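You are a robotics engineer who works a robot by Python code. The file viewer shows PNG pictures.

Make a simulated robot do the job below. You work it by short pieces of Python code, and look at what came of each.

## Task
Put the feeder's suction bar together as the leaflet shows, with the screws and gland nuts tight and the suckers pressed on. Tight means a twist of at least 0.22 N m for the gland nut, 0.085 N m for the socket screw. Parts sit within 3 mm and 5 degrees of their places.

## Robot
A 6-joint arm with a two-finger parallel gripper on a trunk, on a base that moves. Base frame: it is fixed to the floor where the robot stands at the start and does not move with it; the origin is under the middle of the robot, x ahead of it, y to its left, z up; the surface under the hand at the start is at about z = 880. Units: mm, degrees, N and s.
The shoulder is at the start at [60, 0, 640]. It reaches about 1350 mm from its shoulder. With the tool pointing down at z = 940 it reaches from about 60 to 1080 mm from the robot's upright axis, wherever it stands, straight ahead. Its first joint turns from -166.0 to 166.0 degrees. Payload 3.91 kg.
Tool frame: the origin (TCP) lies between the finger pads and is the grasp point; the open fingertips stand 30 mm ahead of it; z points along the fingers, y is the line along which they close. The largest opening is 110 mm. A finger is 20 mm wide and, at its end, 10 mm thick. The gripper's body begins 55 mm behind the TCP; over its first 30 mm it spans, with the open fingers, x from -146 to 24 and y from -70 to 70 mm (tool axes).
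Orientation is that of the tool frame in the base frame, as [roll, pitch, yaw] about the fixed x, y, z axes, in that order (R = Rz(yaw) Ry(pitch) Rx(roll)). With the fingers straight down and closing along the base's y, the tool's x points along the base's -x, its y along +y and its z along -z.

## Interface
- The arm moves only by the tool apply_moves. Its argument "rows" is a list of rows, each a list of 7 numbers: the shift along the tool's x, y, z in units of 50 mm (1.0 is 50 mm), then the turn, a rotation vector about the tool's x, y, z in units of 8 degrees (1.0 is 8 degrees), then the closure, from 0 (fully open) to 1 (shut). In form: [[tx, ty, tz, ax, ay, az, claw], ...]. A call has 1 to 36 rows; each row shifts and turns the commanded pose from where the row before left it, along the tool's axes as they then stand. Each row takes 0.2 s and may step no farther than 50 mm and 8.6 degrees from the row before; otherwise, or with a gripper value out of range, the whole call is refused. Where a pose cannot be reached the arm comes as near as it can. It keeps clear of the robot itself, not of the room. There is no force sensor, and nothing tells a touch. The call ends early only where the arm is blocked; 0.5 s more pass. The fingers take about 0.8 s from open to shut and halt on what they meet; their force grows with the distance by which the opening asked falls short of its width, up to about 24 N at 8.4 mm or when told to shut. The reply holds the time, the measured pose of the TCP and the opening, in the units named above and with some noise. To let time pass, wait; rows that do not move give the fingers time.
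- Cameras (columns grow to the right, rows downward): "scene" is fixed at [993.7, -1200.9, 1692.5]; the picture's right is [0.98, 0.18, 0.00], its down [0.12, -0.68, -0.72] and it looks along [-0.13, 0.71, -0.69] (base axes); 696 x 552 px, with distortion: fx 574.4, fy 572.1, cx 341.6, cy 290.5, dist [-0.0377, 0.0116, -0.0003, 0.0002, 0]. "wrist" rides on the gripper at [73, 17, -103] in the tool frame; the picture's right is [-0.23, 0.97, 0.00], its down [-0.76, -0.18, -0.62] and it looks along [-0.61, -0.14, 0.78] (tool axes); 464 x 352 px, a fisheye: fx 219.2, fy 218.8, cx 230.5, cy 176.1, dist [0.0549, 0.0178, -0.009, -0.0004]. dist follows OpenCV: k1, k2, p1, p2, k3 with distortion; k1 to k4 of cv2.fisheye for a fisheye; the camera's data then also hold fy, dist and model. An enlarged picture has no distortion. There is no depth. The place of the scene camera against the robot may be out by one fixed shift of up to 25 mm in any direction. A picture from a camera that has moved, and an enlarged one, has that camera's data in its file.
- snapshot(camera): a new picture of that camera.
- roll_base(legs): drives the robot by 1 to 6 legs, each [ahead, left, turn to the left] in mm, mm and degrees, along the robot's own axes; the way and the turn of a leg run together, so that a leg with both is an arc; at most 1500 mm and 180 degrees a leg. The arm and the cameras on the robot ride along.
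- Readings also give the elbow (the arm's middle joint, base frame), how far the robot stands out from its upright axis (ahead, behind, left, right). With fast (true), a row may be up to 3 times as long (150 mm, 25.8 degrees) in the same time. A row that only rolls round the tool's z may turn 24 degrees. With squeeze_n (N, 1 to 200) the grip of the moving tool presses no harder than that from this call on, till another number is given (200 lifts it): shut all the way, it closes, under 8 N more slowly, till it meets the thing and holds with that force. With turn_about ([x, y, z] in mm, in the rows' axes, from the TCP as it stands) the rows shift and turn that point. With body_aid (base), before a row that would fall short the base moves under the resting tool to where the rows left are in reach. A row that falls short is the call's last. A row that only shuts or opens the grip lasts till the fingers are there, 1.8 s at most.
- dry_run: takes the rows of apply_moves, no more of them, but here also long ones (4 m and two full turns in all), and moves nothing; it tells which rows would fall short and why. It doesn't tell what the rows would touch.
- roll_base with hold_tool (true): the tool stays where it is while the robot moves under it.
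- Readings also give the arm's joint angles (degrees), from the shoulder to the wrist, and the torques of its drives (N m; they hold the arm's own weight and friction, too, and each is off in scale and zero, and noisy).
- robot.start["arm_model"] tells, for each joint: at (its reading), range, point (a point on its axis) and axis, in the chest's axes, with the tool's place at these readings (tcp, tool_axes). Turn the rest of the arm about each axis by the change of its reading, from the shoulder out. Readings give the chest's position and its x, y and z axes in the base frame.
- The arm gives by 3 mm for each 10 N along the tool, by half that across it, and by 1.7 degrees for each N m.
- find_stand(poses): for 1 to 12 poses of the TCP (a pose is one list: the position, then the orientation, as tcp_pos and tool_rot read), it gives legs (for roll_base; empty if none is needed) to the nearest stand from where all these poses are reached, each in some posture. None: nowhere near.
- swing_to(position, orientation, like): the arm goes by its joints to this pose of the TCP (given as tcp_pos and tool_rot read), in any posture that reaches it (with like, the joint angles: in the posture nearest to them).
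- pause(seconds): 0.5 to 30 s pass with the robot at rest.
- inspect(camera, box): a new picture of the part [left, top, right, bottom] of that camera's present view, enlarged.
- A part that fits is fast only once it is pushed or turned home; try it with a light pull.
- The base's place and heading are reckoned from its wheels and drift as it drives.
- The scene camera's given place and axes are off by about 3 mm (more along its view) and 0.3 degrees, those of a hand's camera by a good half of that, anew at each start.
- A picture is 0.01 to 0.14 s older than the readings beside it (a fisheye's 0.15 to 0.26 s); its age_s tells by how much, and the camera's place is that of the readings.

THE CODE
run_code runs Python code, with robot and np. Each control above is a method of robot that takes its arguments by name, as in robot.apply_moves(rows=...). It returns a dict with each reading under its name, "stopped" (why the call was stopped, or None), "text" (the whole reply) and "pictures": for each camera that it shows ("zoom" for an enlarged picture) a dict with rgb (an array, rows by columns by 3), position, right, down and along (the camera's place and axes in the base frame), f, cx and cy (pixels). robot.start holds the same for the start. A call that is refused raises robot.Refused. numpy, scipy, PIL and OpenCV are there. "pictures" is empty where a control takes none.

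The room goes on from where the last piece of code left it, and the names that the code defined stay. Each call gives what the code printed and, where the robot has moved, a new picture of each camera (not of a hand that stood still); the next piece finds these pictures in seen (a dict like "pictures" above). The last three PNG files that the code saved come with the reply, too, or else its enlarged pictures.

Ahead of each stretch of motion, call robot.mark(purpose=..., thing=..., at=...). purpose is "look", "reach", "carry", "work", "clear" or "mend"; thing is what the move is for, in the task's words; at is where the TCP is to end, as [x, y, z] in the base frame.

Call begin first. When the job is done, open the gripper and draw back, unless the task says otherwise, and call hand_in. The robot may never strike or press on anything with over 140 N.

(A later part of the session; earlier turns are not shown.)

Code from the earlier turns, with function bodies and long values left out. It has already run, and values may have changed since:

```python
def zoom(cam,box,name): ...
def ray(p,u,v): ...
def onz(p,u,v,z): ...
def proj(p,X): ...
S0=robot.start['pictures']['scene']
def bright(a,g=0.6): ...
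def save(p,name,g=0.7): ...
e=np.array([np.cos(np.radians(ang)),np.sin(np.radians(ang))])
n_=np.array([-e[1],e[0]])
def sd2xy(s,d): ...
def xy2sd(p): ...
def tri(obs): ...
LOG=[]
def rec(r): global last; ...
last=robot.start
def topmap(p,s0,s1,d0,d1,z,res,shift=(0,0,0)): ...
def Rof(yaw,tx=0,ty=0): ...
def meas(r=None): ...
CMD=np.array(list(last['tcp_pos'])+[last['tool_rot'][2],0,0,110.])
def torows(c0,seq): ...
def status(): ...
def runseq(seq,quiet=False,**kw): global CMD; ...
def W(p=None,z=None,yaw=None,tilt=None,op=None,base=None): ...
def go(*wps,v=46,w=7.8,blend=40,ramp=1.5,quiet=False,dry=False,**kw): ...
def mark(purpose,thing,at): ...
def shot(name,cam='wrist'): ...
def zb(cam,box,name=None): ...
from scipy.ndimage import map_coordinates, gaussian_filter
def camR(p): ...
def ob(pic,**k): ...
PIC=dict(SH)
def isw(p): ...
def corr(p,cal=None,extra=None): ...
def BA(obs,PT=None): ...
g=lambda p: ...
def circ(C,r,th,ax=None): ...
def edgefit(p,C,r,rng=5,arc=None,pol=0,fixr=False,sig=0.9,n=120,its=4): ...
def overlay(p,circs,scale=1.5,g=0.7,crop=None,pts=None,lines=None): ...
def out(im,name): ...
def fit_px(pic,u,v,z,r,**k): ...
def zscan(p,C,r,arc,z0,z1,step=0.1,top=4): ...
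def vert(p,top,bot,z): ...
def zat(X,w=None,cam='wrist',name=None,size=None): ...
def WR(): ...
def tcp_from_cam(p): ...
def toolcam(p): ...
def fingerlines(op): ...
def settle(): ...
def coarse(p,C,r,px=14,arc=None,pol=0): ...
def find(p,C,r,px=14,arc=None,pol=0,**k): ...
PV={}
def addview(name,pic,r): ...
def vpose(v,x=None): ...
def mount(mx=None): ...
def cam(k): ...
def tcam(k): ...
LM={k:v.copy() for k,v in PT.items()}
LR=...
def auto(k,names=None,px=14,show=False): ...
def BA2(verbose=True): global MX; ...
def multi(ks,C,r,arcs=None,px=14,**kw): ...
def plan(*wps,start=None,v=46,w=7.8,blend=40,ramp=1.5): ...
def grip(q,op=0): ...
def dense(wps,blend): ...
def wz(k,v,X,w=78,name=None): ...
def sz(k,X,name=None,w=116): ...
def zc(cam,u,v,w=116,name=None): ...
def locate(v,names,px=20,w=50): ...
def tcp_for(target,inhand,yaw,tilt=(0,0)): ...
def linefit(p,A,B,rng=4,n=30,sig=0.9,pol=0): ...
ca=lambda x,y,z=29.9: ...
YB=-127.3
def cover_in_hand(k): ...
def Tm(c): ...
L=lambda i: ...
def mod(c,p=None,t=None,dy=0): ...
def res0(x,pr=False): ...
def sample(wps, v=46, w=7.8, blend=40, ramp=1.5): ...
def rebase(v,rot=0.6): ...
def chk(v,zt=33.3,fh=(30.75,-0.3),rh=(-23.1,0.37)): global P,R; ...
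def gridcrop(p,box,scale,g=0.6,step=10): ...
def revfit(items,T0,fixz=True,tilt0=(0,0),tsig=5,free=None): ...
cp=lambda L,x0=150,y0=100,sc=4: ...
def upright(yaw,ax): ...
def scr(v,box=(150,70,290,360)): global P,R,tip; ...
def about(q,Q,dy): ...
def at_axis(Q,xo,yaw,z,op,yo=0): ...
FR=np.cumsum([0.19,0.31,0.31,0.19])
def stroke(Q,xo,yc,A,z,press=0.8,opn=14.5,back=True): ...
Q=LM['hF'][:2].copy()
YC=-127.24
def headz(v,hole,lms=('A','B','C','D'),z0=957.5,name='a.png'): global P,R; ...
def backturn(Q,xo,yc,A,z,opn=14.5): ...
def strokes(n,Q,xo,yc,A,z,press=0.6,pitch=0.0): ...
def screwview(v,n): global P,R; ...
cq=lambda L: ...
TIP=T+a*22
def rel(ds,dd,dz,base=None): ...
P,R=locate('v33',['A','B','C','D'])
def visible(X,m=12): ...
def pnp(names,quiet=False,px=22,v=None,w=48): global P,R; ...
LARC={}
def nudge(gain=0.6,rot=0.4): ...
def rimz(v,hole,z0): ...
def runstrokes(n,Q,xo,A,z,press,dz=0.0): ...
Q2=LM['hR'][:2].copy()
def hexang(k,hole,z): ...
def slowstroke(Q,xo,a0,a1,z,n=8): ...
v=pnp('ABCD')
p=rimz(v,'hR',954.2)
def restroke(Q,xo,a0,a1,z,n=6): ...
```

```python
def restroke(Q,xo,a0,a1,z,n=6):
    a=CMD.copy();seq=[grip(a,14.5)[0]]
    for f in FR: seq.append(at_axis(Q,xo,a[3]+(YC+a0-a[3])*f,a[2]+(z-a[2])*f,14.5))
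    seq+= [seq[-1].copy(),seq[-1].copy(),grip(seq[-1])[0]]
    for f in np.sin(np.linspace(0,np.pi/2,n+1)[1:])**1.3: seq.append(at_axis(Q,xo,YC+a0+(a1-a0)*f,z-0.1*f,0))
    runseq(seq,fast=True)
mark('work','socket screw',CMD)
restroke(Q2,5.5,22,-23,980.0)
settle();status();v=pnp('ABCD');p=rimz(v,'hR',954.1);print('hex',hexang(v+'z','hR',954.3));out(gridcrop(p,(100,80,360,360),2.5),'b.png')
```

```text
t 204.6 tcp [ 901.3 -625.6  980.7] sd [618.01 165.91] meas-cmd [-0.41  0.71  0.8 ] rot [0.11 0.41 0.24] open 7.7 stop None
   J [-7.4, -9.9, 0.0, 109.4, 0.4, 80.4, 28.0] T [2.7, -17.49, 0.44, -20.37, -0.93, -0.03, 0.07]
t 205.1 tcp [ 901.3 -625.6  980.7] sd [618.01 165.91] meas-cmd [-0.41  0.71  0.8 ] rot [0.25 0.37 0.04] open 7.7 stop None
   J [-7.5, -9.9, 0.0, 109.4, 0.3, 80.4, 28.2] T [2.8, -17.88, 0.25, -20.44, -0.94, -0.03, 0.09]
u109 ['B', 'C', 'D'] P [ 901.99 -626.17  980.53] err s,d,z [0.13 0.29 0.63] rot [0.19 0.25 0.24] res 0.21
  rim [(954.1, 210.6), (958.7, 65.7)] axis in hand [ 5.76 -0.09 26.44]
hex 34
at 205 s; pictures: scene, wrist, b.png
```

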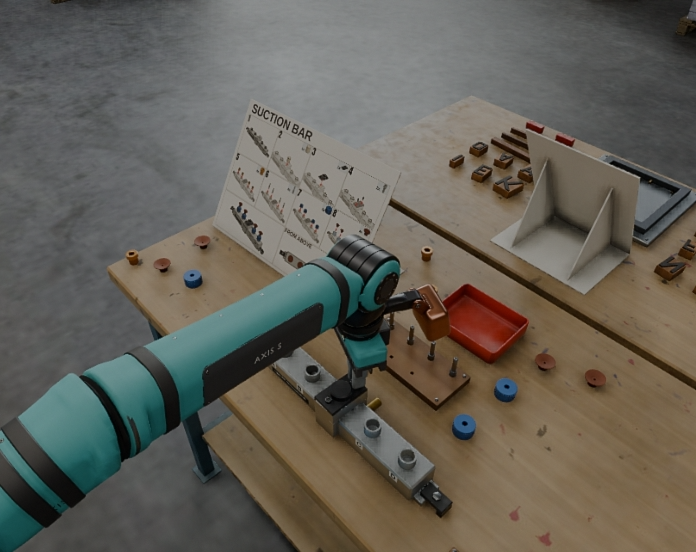

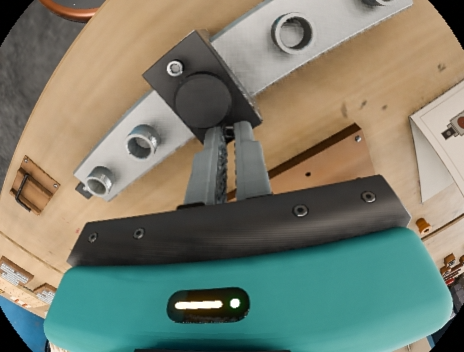

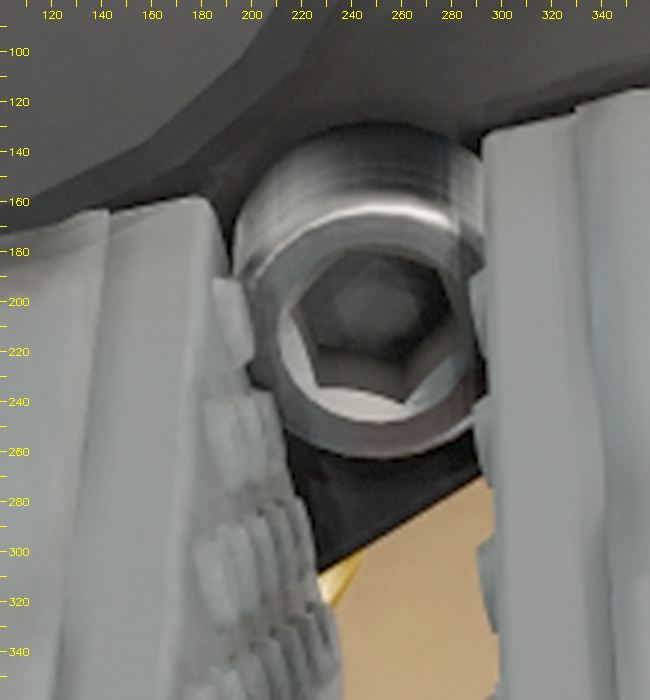

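```python
z0=CMD[2];P_before=P.copy();T0=np.array(last['joint torques'])
mark('work','socket screw',W(z=z0-8))
runseq([W(z=z0-2.5),W(z=z0-5.5),W(z=z0-8)],quiet=True);T1=np.array(last['joint torques']);status();settle();status()
v=pnp('ABCD');print('hand sank',P-P_before,np.array(last['joint torques'])-T0)
p=rimz(v,'hR',954.1)
```

```text
t 206.0 tcp [ 901.2 -625.8  980.5] sd [618.06 165.69] meas-cmd [-0.51  0.51  8.6 ] rot [0.48 0.16 0.14] open 7.7 stop None
   J [-7.5, -9.9, 0.0, 109.5, 0.3, 80.1, 28.2] T [2.4, -8.33, 0.25, -7.77, -0.51, 0.85, 0.01]
t 206.5 tcp [ 901.2 -625.8  980.4] sd [618.06 165.69] meas-cmd [-0.51  0.51  8.5 ] rot [0.43 0.25 0.14] open 7.7 stop None
   J [-7.5, -9.9, 0.0, 109.5, 0.4, 80.1, 28.2] T [2.19, -7.92, 0.42, -7.84, -0.59, 0.77, 0.03]
u110 ['B', 'C', 'D'] P [ 901.93 -626.28  980.21] err s,d,z [0.15 0.16 8.31] rot [0.35 0.17 0.19] res 0.13
hand sank [-0.06 -0.11 -0.32] [-0.61  9.96  0.17 12.6   0.35  0.8  -0.06]
  rim [(954.1, 206.1), (958.5, 70.2)] axis in hand [ 5.72 -0.08 26.11]
at 206 s; pictures: scene, wrist, 432_zoom.png, 433_zoom.png, 434_zoom.png
```

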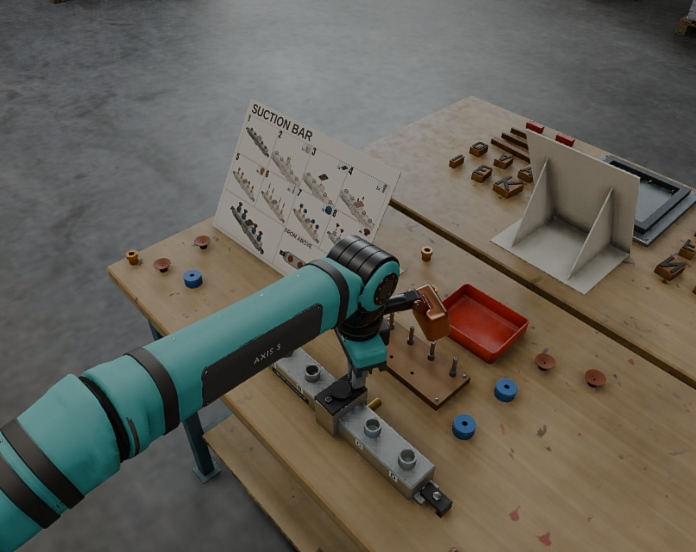

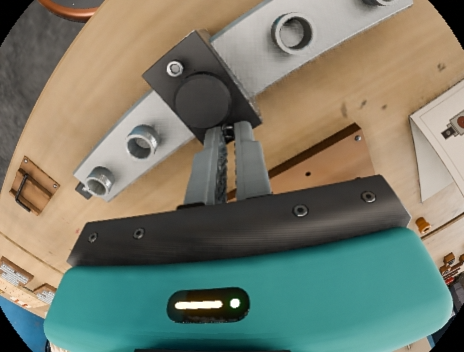

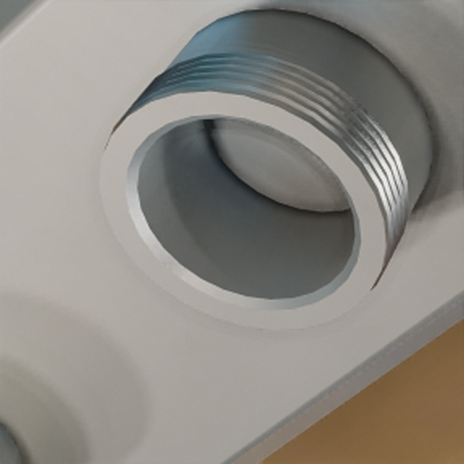

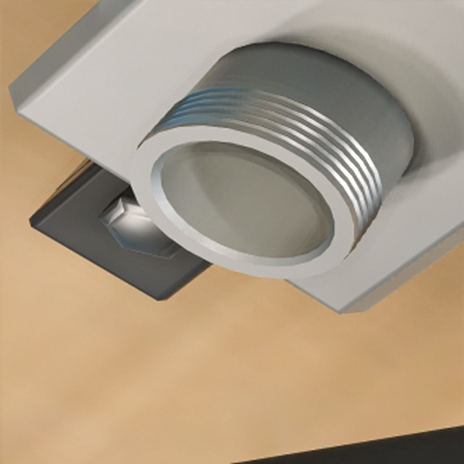

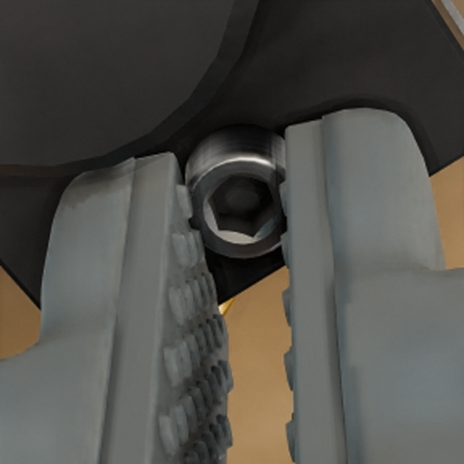

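```python
a=W(CMD[:2]-0.5*e+0.1*n_,z0+0.3)
mark('work','socket screw',a)
seq=[(CMD+a)/2,a]+[about(a,Q2,-d) for d in (1.2,2.4,3.4,4.0)]
runseq(seq);settle();status()
v=pnp('ABCD');p=rimz(v,'hR',954.1);print('hex',hexang(v+'z','hR',954.3))
```

```text
t 208.0 tcp [ 901.1 -625.9  980.5] sd [618.04 165.55] meas-cmd [-0.48  0.35  0.3 ] rot [ 0.04 -0.09  0.34] open 8.1 stop None
   J [-7.7, -9.9, 0.0, 109.4, -0.1, 80.3, 32.3] T [0.53, -16.57, 0.41, -18.97, 0.12, -0.05, 0.1]
t 208.5 tcp [ 901.1 -625.9  980.5] sd [618.04 165.55] meas-cmd [-0.48  0.35  0.3 ] rot [-0.05 -0.13  0.14] open 8.1 stop None
   J [-7.7, -9.9, 0.0, 109.4, -0.1, 80.3, 32.5] T [0.5, -16.4, 0.38, -19.08, 0.03, -0.03, 0.11]
u111 ['B', 'C', 'D'] P [ 901.89 -626.43  980.24] err s,d,z [0.36 0.04 0.04] rot [-0.06 -0.12  0.19] res 0.45
  rim [(953.4, 19.4), (954.1, 189.2)] axis in hand [ 5.63 -0.13 26.14]
hex 33
at 209 s; pictures: scene, wrist, 440_zoom.png, 441_zoom.png, 442_zoom.png
```

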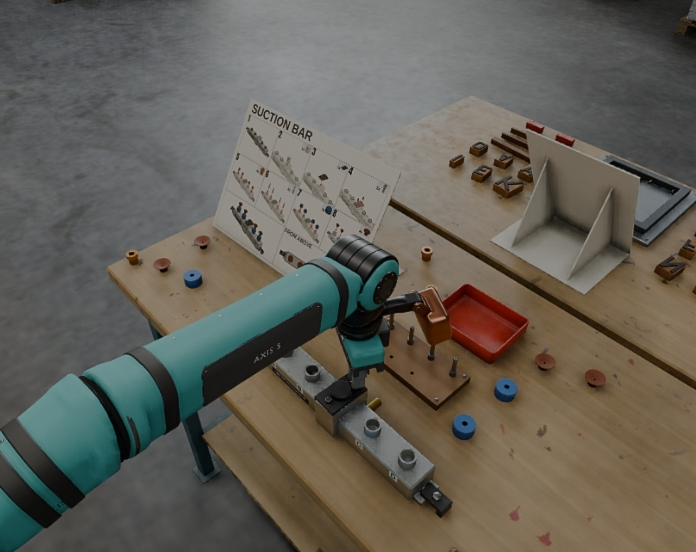

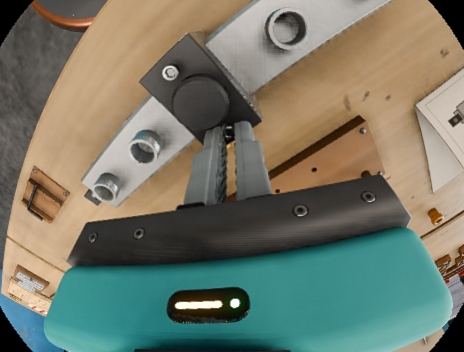

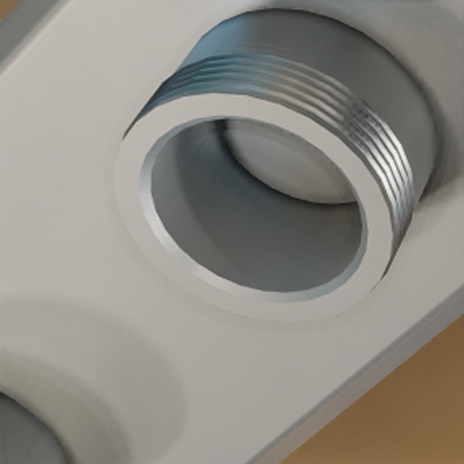

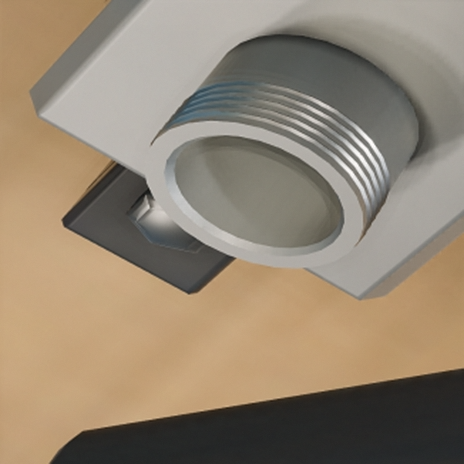

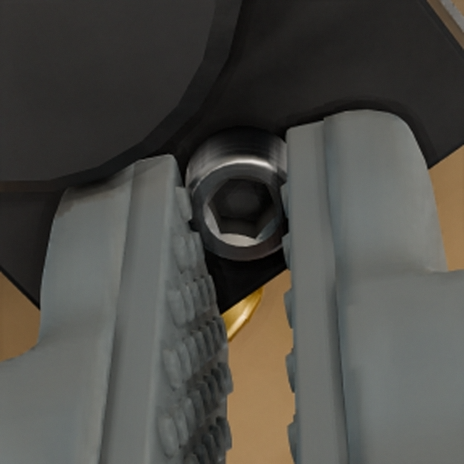

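```python
for i in range(4):
    settle();print(last['t'],last['joint angles'][6],last['tool_rot'],last['joint torques'],last['opening'])
J6=[(l['t'],l['joint angles'][6],l['joint torques'][6]) for l in LOG]
print(np.array([j[2] for j in J6 if j[0]<62]).mean(),np.array([j[2] for j in J6 if j[0]<62]).std())
print(J6)
```

```text
209.0 32.5 [-179.9, 0.1, -154.1] [0.89, -16.08, 0.35, -19.33, 0.16, -0.03, 0.07] 8.1
209.5 32.5 [180.0, 0.1, -154.1] [1.08, -15.77, 0.36, -19.25, 0.2, -0.03, 0.06] 8.1
210.1 32.5 [180.0, 0.1, -154.1] [0.84, -16.01, 0.45, -19.44, 0.26, -0.01, 0.03] 8.1
210.6 32.5 [180.0, 0.1, -154.1] [0.76, -16.16, 0.36, -19.24, 0.11, -0.04, 0.06] 8.1
-0.0037254901960784327 0.02604376289141071
[(3.3, -48.9, -0.01), (8.3, -48.9, -0.03), (11.7, -21.1, 0.01), (12.2, -21.1, 0.01), (12.7, -21.1, -0.01), (13.2, -21.1, -0.01), (13.8, -21.1, 0.0), (14.3, -21.1, -0.02), (16.5, -18.7, 0.03), (17.0, -18.7, 0.0), (18.5, -18.7, -0.05), (21.7, 6.6, -0.05), (22.2, 6.5, 0.04), (23.9, 6.4, 0.06), (24.4, 6.5, 0.01), (25.4, 6.5, 0.0), (29.2, -42.5, 0.0), (29.7, -42.5, 0.03), (33.1, 6.4, 0.03), (33.6, 6.4, -0.03), (34.8, 6.5, -0.01), (35.3, 6.4, -0.01), (35.9, 6.5, 0.01), (36.4, 6.5, -0.01), (37.2, 6.5, 0.03), (37.7, 6.5, 0.01), (38.3, 6.5, -0.02), (38.8, 6.5, 0.01), (39.6, 6.5, -0.04), (41.6, 2.6, 0.03), (42.1, 2.6, -0.01), (43.9, 6.7, -0.02), (44.4, 6.6, -0.01), (45.5, 6.6, -0.01), (46.0, 6.7, -0.05), (46.2, 6.7, -0.05), (46.7, 6.5, -0.02), (47.3, 7.0, 0.02), (49.3, 2.7, -0.04), (49.8, 2.7, 0.01), (51.7, 2.6, 0.04), (52.2, 2.6, -0.01), (55.0, 6.9, 0.01), (55.5, 6.9, 0.0), (56.7, 8.4, 0.01), (57.2, 8.4, -0.04), (58.3, 8.6, -0.04), (58.8, 8.6, -0.01), (60.3, 8.6, 0.04), (60.8, 8.6, -0.01), (61.6, 8.7, -0.01), (62.1, 8.6, -0.02), (68.9, 42.8, -0.01), (69.4, 42.9, 0.04), (78.1, 43.6, -0.02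), (84.0, 42.9, 0.01), (84.5, 43.0, 0.02), (93.0, 45.0, -0.01), (101.7, 45.3, 0.0), (110.4, 44.6, 0.05), (119.3, 45.2, 0.01), (119.8, 45.3, 0.09), (121.6, 6.9, -0.03), (123.9, 7.1, -0.03), (124.4, 7.1, 0.0), (125.7, 7.1, -0.05), (126.2, 7.1, 0.01), (128.0, 7.1, 0.01), (128.5, 7.1, -0.01), (131.3, 5.7, 0.01), (131.8, 5.7, 0.0), (133.6, 5.8, -0.04), (134.1, 5.7, 0.0), (134.9, 5.8, -0.02), (135.4, 5.9, 0.01), (143.5, -30.5, -0.04), (152.4, -31.8, 0.03), (161.5, -32.2, -0.01), (170.7, -32.7, -0.06), (179.8, -32.0, -0.01), (188.7, -32.1, -0.04), (197.8, -31.9, 0.04), (200.6, 39.9, 0.02), (201.1, 40.1, 0.04), (204.6, 28.0, 0.07), (205.1, 28.2, 0.09), (206.0, 28.2, 0.01), (206.5, 28.2, 0.03), (208.0, 32.3, 0.1), (208.5, 32.5, 0.11), (209.0, 32.5, 0.07), (209.5, 32.5, 0.06), (210.1, 32.5, 0.03), (210.6, 32.5, 0.06)]
at 211 s; pictures: scene, wrist
```

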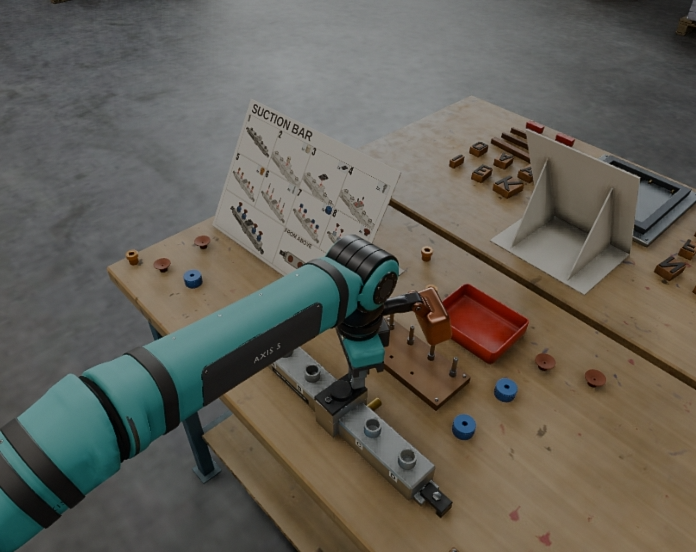

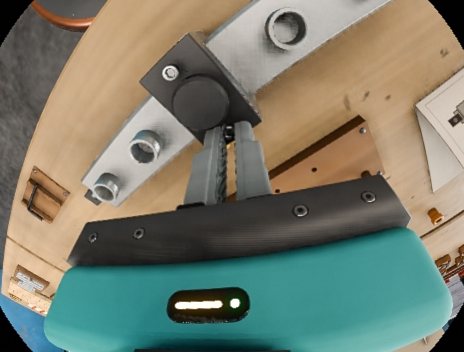

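```python
nudge(0.6)
mark('clear','socket screw',W(z=998))
runseq(grip(CMD,19),quiet=True)
g_=at_axis(Q,-7.2,YC+25,981.0,19)
mark('reach','socket screw',g_)
s1=plan(W(z=999),W(g_[:2],999,g_[3],[0,0]),W(z=985,base=g_),blend=[7,7],v=25,w=8.3)
runseq(np.vstack([s1,W(z=982.5,base=g_),g_]))
v=pnp('ABCD');p=rimz(v,'hF',954.6);print('hex',hexang(v+'z','hF',954.9));out(gridcrop(p,(100,80,360,360),2.5),'a.png')
```

```text
t 213.6 tcp [ 863.6 -680.   981.8] sd [621.22  99.8 ] meas-cmd [ 0.85 -1.08  0.8 ] rot [-0.27  0.16 -0.16] open 19.0 stop None
   J [-8.3, -16.2, 0.0, 114.6, -0.1, 81.7, -18.6] T [1.36, -9.29, 0.41, -19.76, 0.15, -0.37, -0.03]
u112 ['C', 'D'] P [ 863.3  -678.86  982.64] err s,d,z [0.39 0.38 1.64] rot [-0.29  0.03 -0.14] res 0.20
  rim [(954.3, 157.7), (956.8, 27.5)] axis in hand [-7.07  0.54 28.01]
hex 38
at 214 s; pictures: scene, wrist, a.png
```

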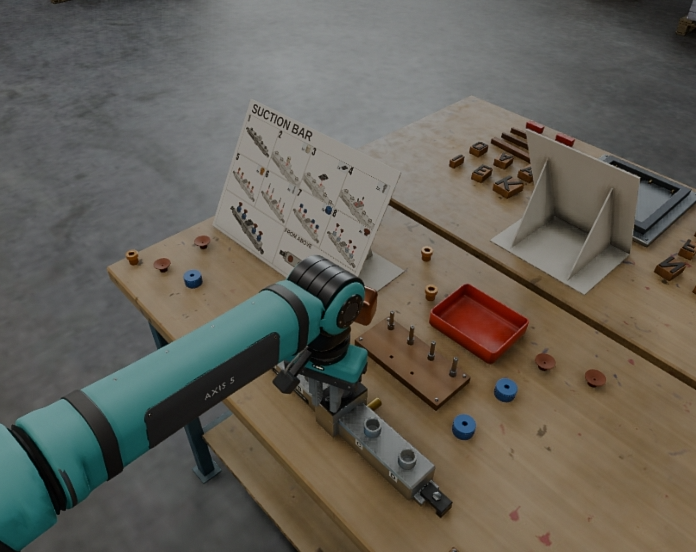

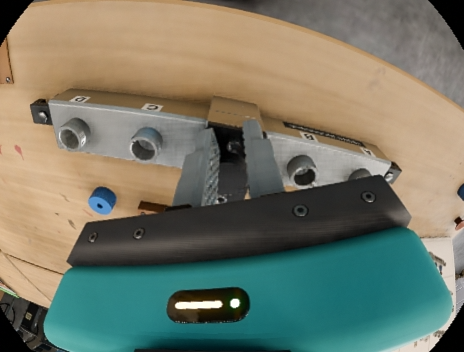

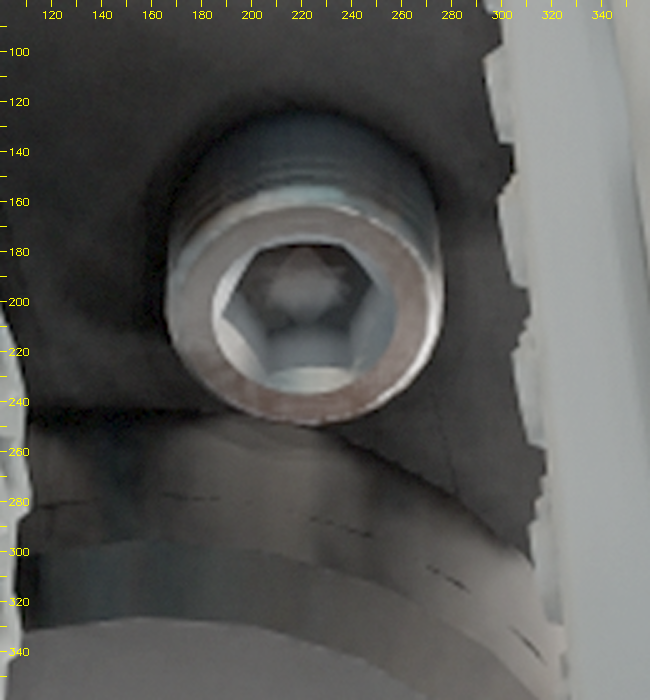

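```python
nudge(0.8)
mark('work','socket screw',CMD)
a=at_axis(Q,-7.0,YC+25,980.2,19)
s0=[a,a,grip(a)[0]]+[at_axis(Q,-7.0,YC+25-61*f,980.2-0.2*f,0) for f in FR];s0+=[s0[-1].copy(),grip(s0[-1],14.5)[0]]
s0+=[at_axis(Q,-7.0,YC-36+72*f,980.1,14.5) for f in FR];s0.append(s0[-1].copy())
runseq(np.vstack([s0,stroke(Q,-7.0,YC,36,980.1,0.2)]),fast=True)
v=pnp('ABCD');p=rimz(v,'hF',954.2);print('hex',hexang(v+'z','hF',954.5));out(gridcrop(p,(100,80,360,360),2.5),'a.png')
nudge(0.6);slowstroke(Q,-6.3,27,-18,980.0,6);settle();status()
v=pnp('ABCD');p=rimz(v,'hF',954.1);print('hex',hexang(v+'z','hF',954.4));out(gridcrop(p,(100,80,360,360),2.5),'b.png')
```

```text
t 220.0 tcp [ 864.  -679.3  978. ] sd [621.11 100.6 ] meas-cmd [-0.13 -0.41 -2.1 ] rot [ 0.2  -0.1   0.14] open 14.1 stop None
   J [-8.2, -16.2, 0.0, 115.0, 0.0, 81.0, -30.0] T [0.95, -9.62, 0.24, -19.74, 0.16, -0.35, -0.04]
u113 ['C', 'D'] P [ 863.71 -678.63  977.88] err s,d,z [-0.49 -0.06 -2.22] rot [ 0.17  0.01 -0.49] res 2.43
  rim [(953.4, 189.0), (955.7, 11.7)] axis in hand [-6.6  -0.36 23.7 ]
hex 40
t 222.5 tcp [ 857.6 -676.4  980.2] sd [614.27  99.  ] meas-cmd [-1.51 -0.92  0.35] rot [0.11 0.2  0.44] open 7.5 stop None
   J [-8.9, -16.2, 0.0, 114.8, 0.2, 81.4, 24.5] T [2.97, -9.18, 0.19, -20.2, -0.69, -0.38, 0.09]
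t 223.0 tcp [ 857.7 -676.4  980.2] sd [614.35  99.06] meas-cmd [-1.41 -0.92  0.35] rot [0.02 0.14 0.14] open 7.5 stop None
   J [-8.9, -16.2, 0.0, 114.7, 0.2, 81.5, 24.7] T [3.17, -8.84, 0.28, -20.01, -0.62, -0.54, 0.04]
u114 ['A', 'B'] P [ 858.45 -676.07  980.46] err s,d,z [-0.16 -0.87  0.61] rot [0.03 0.19 0.12] res 0.09
  rim [(954.1, 102.8), (956.1, 16.9)] axis in hand [-7.18 -0.03 26.34]
hex 39
at 223 s; pictures: scene, wrist, a.png, b.png
```

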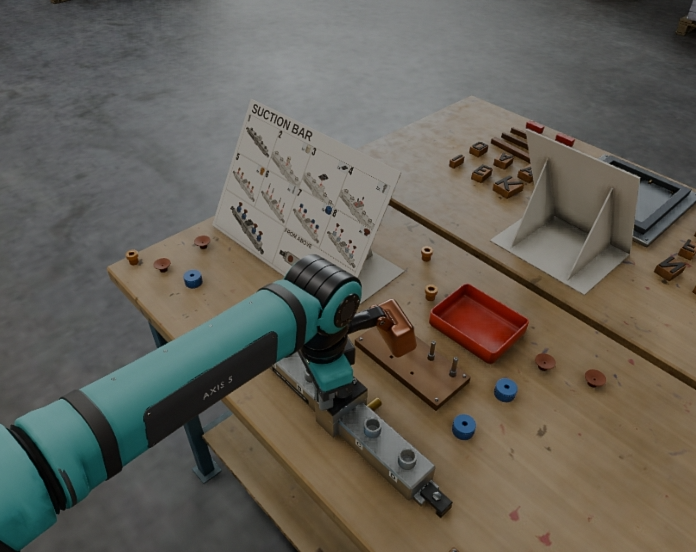

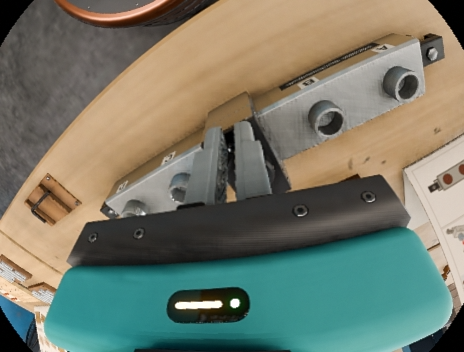

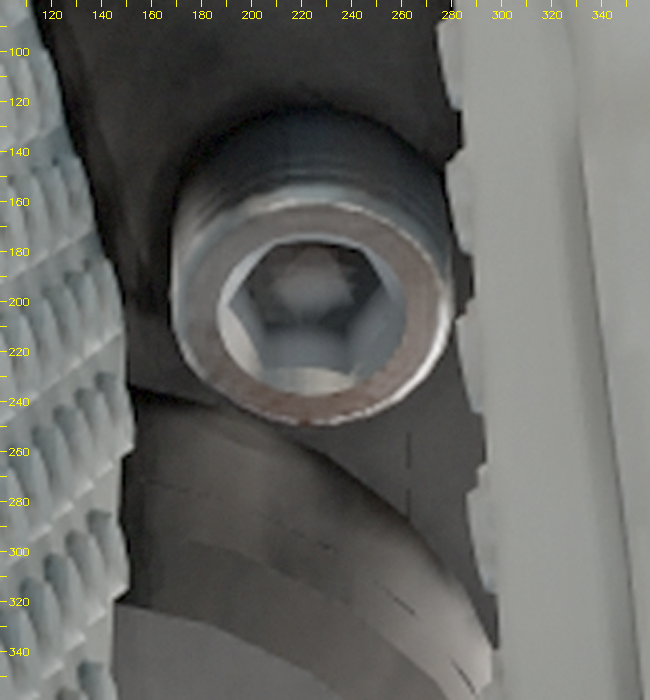

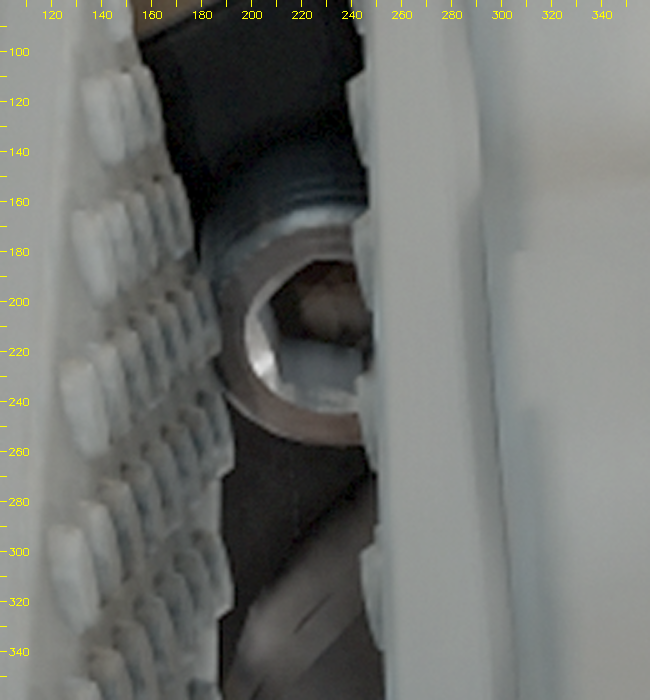

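```python
a=W(CMD[:2]-0.55*e-0.2*n_,CMD[2]+0.2)
mark('work','socket screw',a)
runseq([a]+[about(a,Q,-d) for d in (1.5,3,4.5,6.0)])
settle();status()
v=pnp('ABCD');p=rimz(v,'hF',954.1);print('hex',hexang(v+'z','hF',954.4))
ps=corr(S0)
for nm,uv in [('leaf top R',(402,172.5)),('leaf top L',(250,99))]:
    for z in (1130,1140,1150): print(nm,z,xy2sd(onz(ps,*uv,z)))
for nm,uv in [('botL',(213,228)),('botR',(342,316)),('backR',(404,270)),('corner',(108,266)),('bench2 corner',(470,96))]: print(nm,xy2sd(onz(ps,*uv,880.5)))
for k in ['bush1','bush2','bush3','nut1','nut2','nut3','st1']: print(k,LM[k],xy2sd(LM[k]))
print('base',xy2sd(last['robot x, y, heading']))
```

```text
t 224.3 tcp [ 857.8 -676.7  979.8] sd [614.61  98.88] meas-cmd [-0.42 -2.01 -0.25] rot [-0.07  0.53  0.84] open 7.5 stop None
   J [-9.0, -16.1, 0.0, 114.7, 0.3, 81.6, 30.1] T [2.68, -9.01, 0.24, -20.0, -0.53, -0.43, 0.12]
t 224.8 tcp [ 857.6 -676.7  979.8] sd [614.45  98.76] meas-cmd [-0.62 -2.01 -0.25] rot [-0.05  0.09  0.44] open 7.9 stop None
   J [-9.1, -16.2, 0.0, 114.7, 0.0, 81.5, 30.6] T [2.05, -9.75, 0.45, -20.0, -0.69, -0.7, 0.14]
u115 ['A', 'B'] P [ 857.57 -675.74  980.91] err s,d,z [ 0.13 -1.23  0.86] rot [-0.09  0.02  0.5 ] res 0.34
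  rim [(954.2, 107.7), (959.2, 19.2)] axis in hand [-7.71  0.04 26.81]
hex 35
leaf top R 1130 [425.39 455.19]
leaf top R 1140 [435.92 443.01]
leaf top R 1150 [446.46 430.83]
leaf top L 1130 [ -7.14 425.05]
leaf top L 1140 [ 11.04 413.41]
leaf top L 1150 [ 29.21 401.76]
botL [ 34.42 258.37]
botR [444.99 291.06]
backR [432.41 481.01]
corner [-3.85 15.23]
bench2 corner [  -8.02 1256.43]
bush1 [ 366.39 -343.84  905.27] [22.12 63.81]
bush2 [ 989.04 -216.13  905.27] [438.35 544.17]
bush3 [1006.55 -336.86  905.27] [525.73 459.05]
nut1 [ 518.51 -382.56  901.59] [166.37 125.7 ]
nut2 [1150.91 -554.11  901.59] [772.52 374.57]
nut3 [1082.16 -641.62  901.59] [771.25 263.3 ]
st1 [ 938.67 -449.23  939.7 ] [540.29 328.58]
base [ 666.27 -387.98]
at 225 s; pictures: scene, wrist, 472_zoom.png, 473_zoom.png, 474_zoom.png
```

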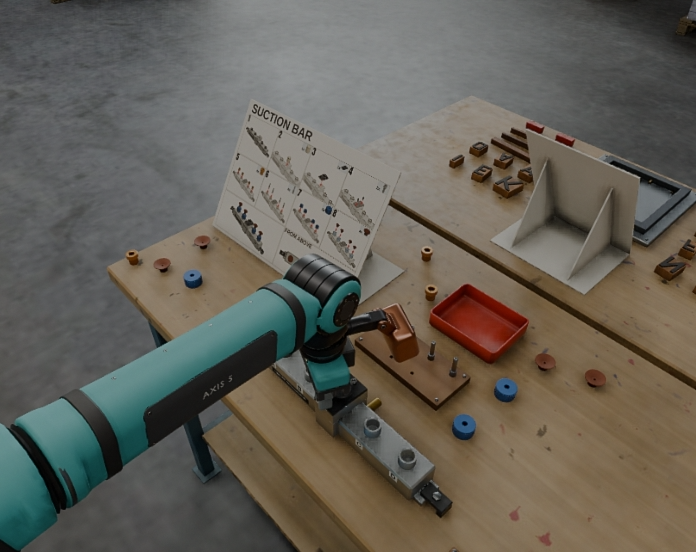

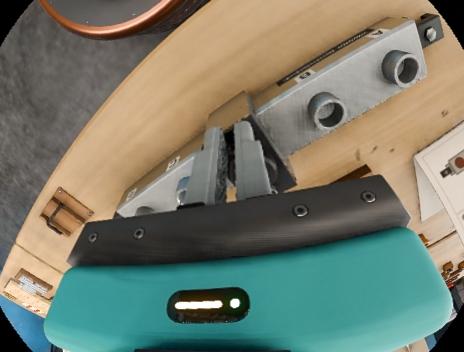

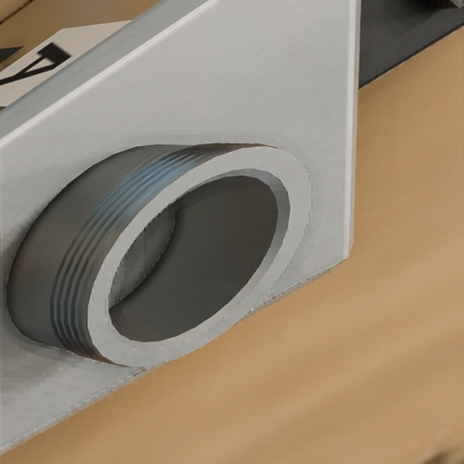

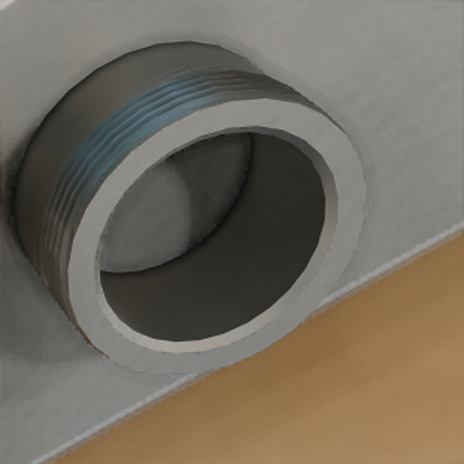

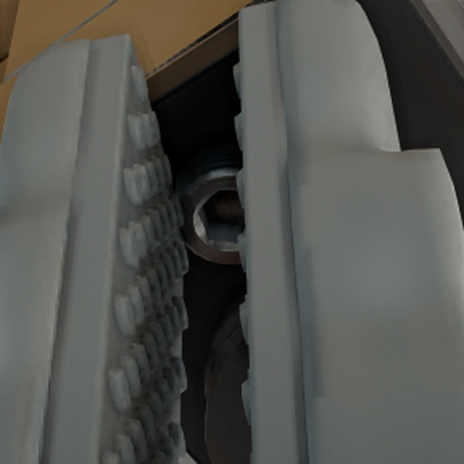

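```python
nudge(0.5)
mark('clear','socket screw',W(z=1000))
runseq(grip(CMD,19),quiet=True)
h=W(sd2xy(575,450),1030,-120,[0,0],40)
mark('reach','bush',W(LM['bush3'][:2],928))
go(W(z=1005),W(sd2xy(600,200),1030,-135,[0,0],40),h,blend=[12,60],quiet=True);settle();status()
v=pnp(['bush2','bush3','nut2','nut3'])
PIC['behind']=zb('wrist',[420,20,464,200],'a.png');PV['behind']=v
out(topmap(cam('behind'),-50,700,200,700,880.5,1.0),'b.png')
sz('sdone',LM['bore'],'c.png')
```

```text
t 228.7 tcp [1040.7 -371.3 1027.9] sd [573.8  452.52] meas-cmd [ 0.58  2.73 -2.1 ] rot [-0.26  0.15  0.3 ] open 40.0 stop None
   J [-8.7, 18.5, 0.0, 71.0, 0.0, 90.5, -0.8] T [1.25, -43.74, 0.55, -19.66, 0.04, -0.39, 0.03]
u116 ['bush2', 'nut2'] P [1042.02 -371.15 1028.77] err s,d,z [-0.24  3.44 -1.23] rot [-0.24  0.13  0.23] res 0.14
201.2 32.3 431.3
at 229 s; pictures: scene, wrist, a.png, b.png, c.png
```

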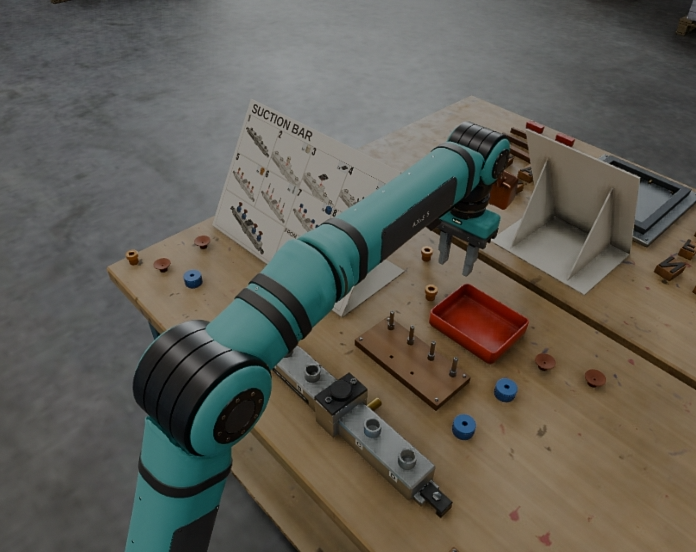

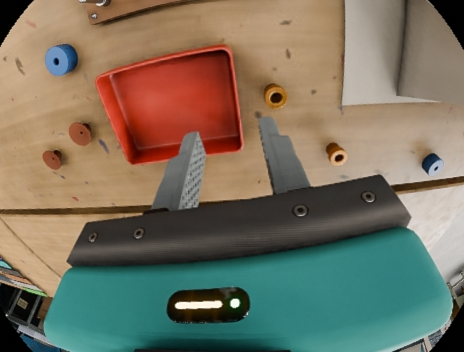

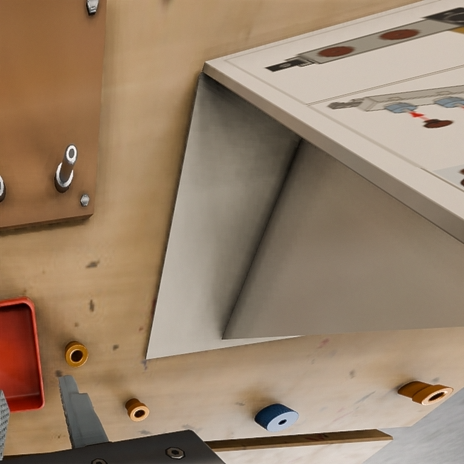

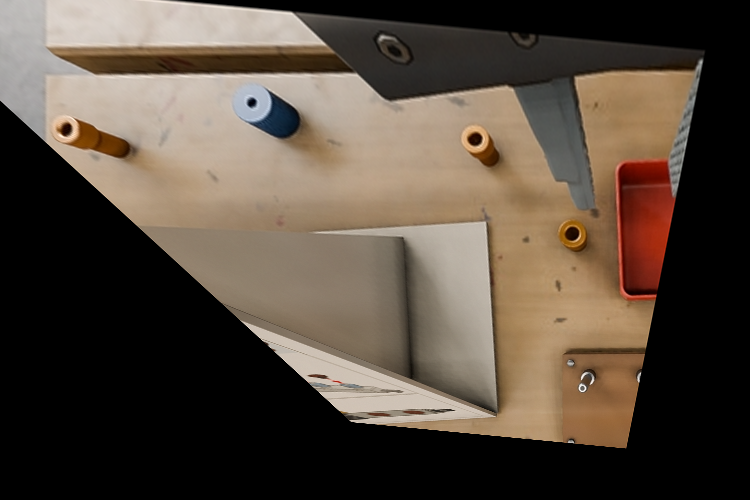

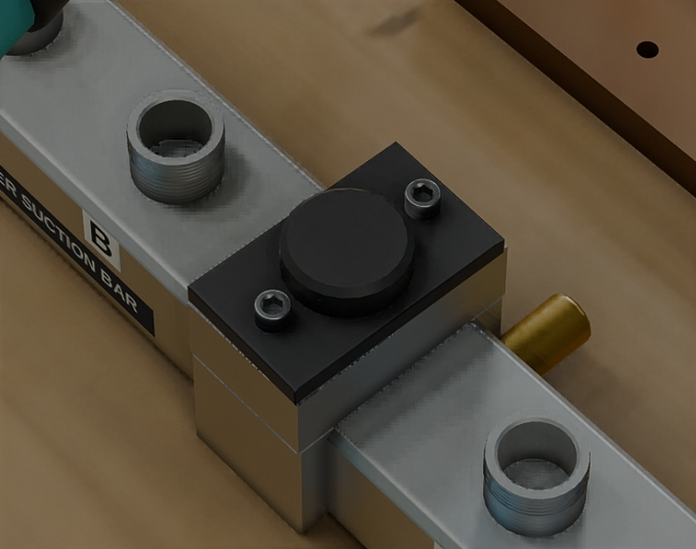

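```python
pb=cam('behind');o,d1=ray(pb,206,63);_,d2=ray(pb,464,232);nn=np.cross(d1,d2)
os_,ds_=ray(corr(S0),402,172.5);LTR=os_+ds_*((o-os_)@nn)/(ds_@nn);print('leaf corner',LTR,xy2sd(LTR))
LM['bush4']=onz(pb,437,396,905.3);LM['nut4']=onz(pb,283,423,901.6);LR['bush4']=LR['bush1'];LR['nut4']=LR['nut1']
print(xy2sd(LM['bush4']),xy2sd(LM['nut4']),xy2sd(onz(cam('w3behind'),403,331,901.6)))
for uv in [(235,70),(243,145)]: print('tray',xy2sd(onz(corr(WR()),*uv,912)))
sz('swr',P+[0,0,190],w=170);ps=cam('swr');Wc=P+[0,0,205]
e3=np.r_[e,0];n3=np.r_[n_,0]
ring=lambda C,r:np.array([C+r*(np.cos(t)*n3+np.sin(t)*np.array([0,0,1.])) for t in np.linspace(0,6.3,40)])
out(overlay(ps,[],1.3,lines=[ring(Wc+50*e3,42),ring(Wc-50*e3,42)]),'a.png')
k=v+'bush3';f=find(cam(k),LM['bush3'],12.2,10);print(f['r'],f['inl'],f['C']-LM['bush3']);out(overlay(cam(k),[(f['C'],f['r'])],1.5),'b.png')
```

```text
leaf corner [ 925.98 -302.55 1144.76] [440.93 437.22]
[ 68.58 552.26] [228.96 582.34] [232.78 579.38]
tray [566.02 421.94]
tray [564.71 508.21]
12.173034076307399 0.5583333333333333 [ 0.45 -0.55  0.  ]
at 229 s; pictures: a.png, b.png
```

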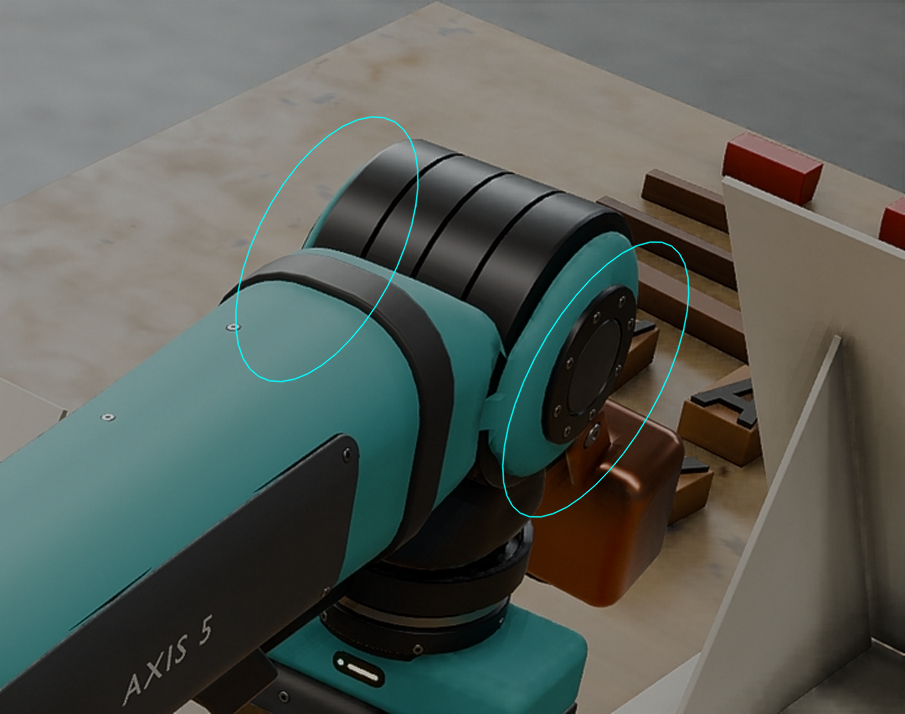

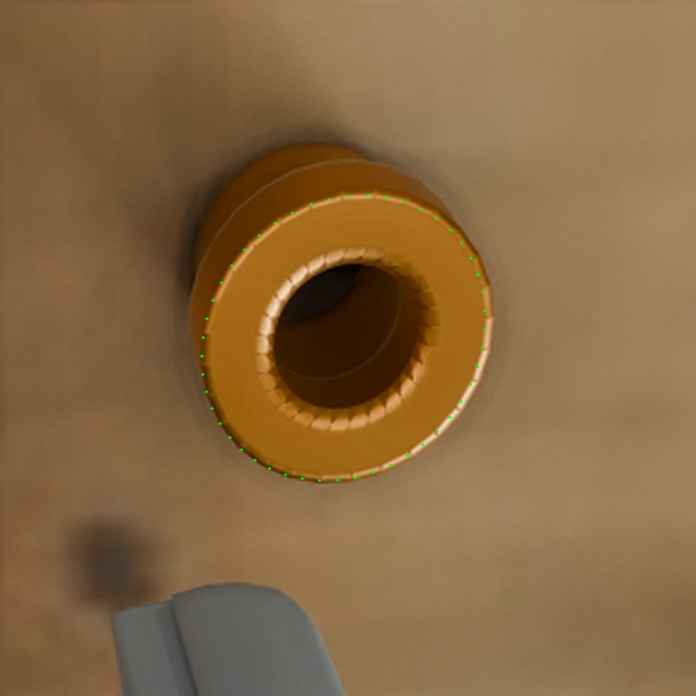

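```python
LARC.update({b:(60,300) for b in ['bush1','bush2','bush3','bush4']})
def ease(q,q0,steps=(0.45,0.8,1.0)): return np.array([q0+(q-q0)*f for f in steps])
def land(*wps,slow=6,**k):
    """path through wps, the last few mm slowly"""
    q=wps[-1];prev=wps[-2] if len(wps)>1 else CMD
    d=prev[:3]-q[:3];q1=q.copy();q1[:3]+=d/np.linalg.norm(d)*min(slow,0.5*np.linalg.norm(d))
    return np.vstack([plan(*wps[:-1],q1,**k),ease(q,q1,(0.65,1.0))])
def inhand(n,r,w=70,arc=None,px=30,name=None,lms=()):
    v=pnp(lms);k=v+'_'+n;wz(k,v,LM[n],w);p=cam(k)
    f=find(p,LM[n],r,px,arc=arc);C=f['C'];ih=R.T@(C-P)
    print(n,'r %.2f inl %.2f'%(f['r'],f['inl']),'vs map',C-LM[n],'in hand',ih)
    if name: out(overlay(p,[(C,f['r'])],1.5),name)
    return C,ih
nudge(0.7)
g_=W(LM['bush3'][:2],928,YB,[0,0],40)
mark('reach','bush',g_)
runseq(land(W(g_[:2],985,YB,[0,0]),g_,blend=25,v=36),quiet=True);settle();status()
C,ih=inhand('bush3',12.2,arc=[(-50,50),(130,230)],name='a.png',lms=['bush2','nut2','nut4'][:2])
```

```text
t 231.8 tcp [1005.6 -339.5  929.2] sd [526.59 456.38] meas-cmd [-0.95 -2.64  1.2 ] rot [-0.06 -0.08  0.1 ] open 40.0 stop None
   J [-12.2, 19.5, 0.0, 80.0, -0.1, 80.1, 10.3] T [1.04, -44.85, 0.14, -19.86, 0.02, -0.32, -0.01]
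u117 [] P [1005.27 -338.94  929.16] err s,d,z [ 0.26 -2.43  1.16] rot [-0.02 -0.04  0.06] res 0.00
bush3 r 12.24 inl 0.80 vs map [ 1.2  -0.78  0.  ] in hand [-2.53 -1.16 23.9 ]
at 232 s; pictures: scene, wrist, a.png
```

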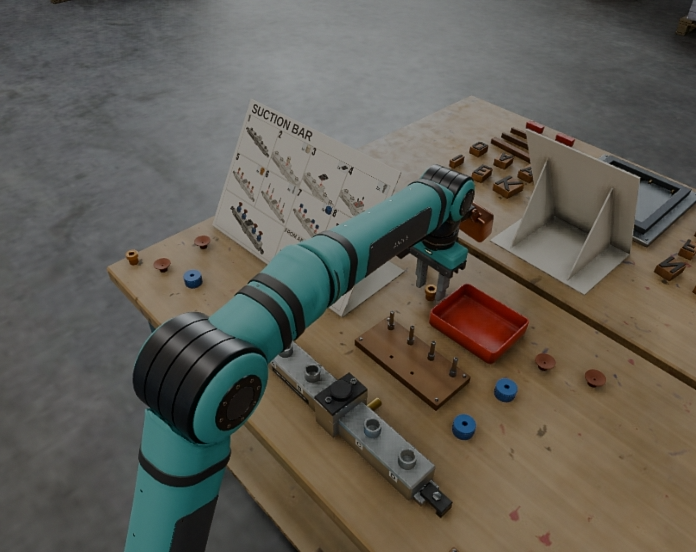

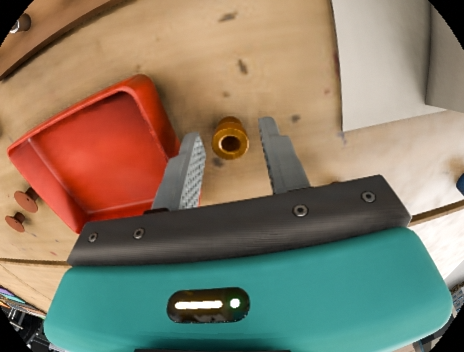

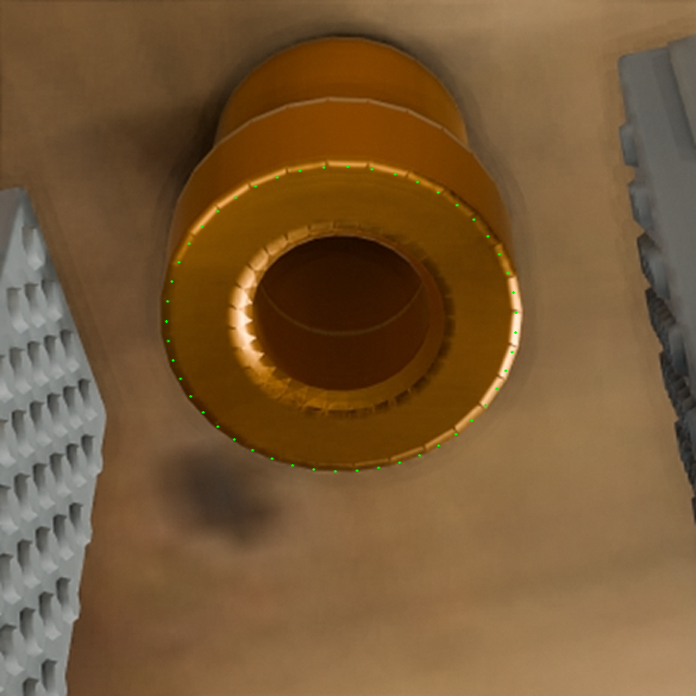

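```python
def close_on(ih,want,gain=0.75,**kw):
    d=R@(np.array(ih)-want)*gain
    g_=W(CMD[:3]+d);runseq([g_,g_,grip(g_)[0]] if np.linalg.norm(d)>0.5 else grip(CMD),quiet=True,**kw)
    print('gripped',last['opening']);return d
nudge(0.5)
mark('reach','bush',CMD)
close_on(ih,[0,0,22.7])
def carry(thing,seat,ztcp,zc=1008,via=None,yaw=None,tilt=(0,0),ih=(0,0,0),v=40):
    yaw=YB if yaw is None else yaw
    xy=tcp_for([*LM[seat][:2],0],ih,yaw,tilt)[:2]
    h=W(xy,ztcp,yaw,tilt);mark('carry',thing,h)
    wps=[W(z=zc)]+(via or [])+[W(xy,zc,yaw,tilt),h]
    bl=[min(45,zc-CMD[2]-15)]+[60]*len(via or [])+[min(14,(zc-ztcp)*0.7)]
    runseq(land(*wps,blend=bl,v=v,w=8.2,slow=4),quiet=True);settle();status()
assert 22<last['opening']<26
carry('bush','D',990.5,ih=(-0.5,0,0))
def bushview(seat,ih0=(-0.5,0,22.8),name='a.png'):
    global TIP
    v=pnp('ABCD');k=v+'b';wz(k,v,P+R@(np.array(ih0)+[0,0,16]),90);pw=cam(k);sz(v+'s',LM[seat]+[0,0,12]);ps=cam(v+'s')
    f=find(pw,P+R@ih0,12.2,20,arc=[(-50,50),(130,230)]);print('top r %.2f inl %.2f'%(f['r'],f['inl']),'in hand',R.T@(f['C']-P))
    return v,pw,ps,f
v,pw,ps,f=bushview('D')
T=f['C']
out(np.hstack([overlay(pw,[(T,12.2),(T-[0,0,24.4],9.75),(LM['D'],10.25)],1.5),overlay(ps,[(T,12.2),(T-[0,0,24.4],9.75),(LM['D'],10.25)],3.48,crop=(270,160,430,360))]),'a.png')
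```

```text
gripped 23.3
t 237.4 tcp [ 995.4 -740.5  988.2] sd [762.61 132.03] meas-cmd [-0.48 -1.97 -2.3 ] rot [-0.06 -0.08  0.1 ] open 23.3 stop None
   J [9.7, -12.5, 0.0, 110.7, 0.0, 81.6, -11.7] T [1.13, -13.42, 0.11, -20.12, 0.11, -0.26, -0.01]
u118 ['C'] P [ 995.31 -738.82  988.87] err s,d,z [-0.27 -0.58 -1.63] rot [ 0.01 -0.06  0.08] res 0.04
top r 12.19 inl 0.88 in hand [-1.1  -0.21 22.8 ]
at 237 s; pictures: scene, wrist, a.png
```

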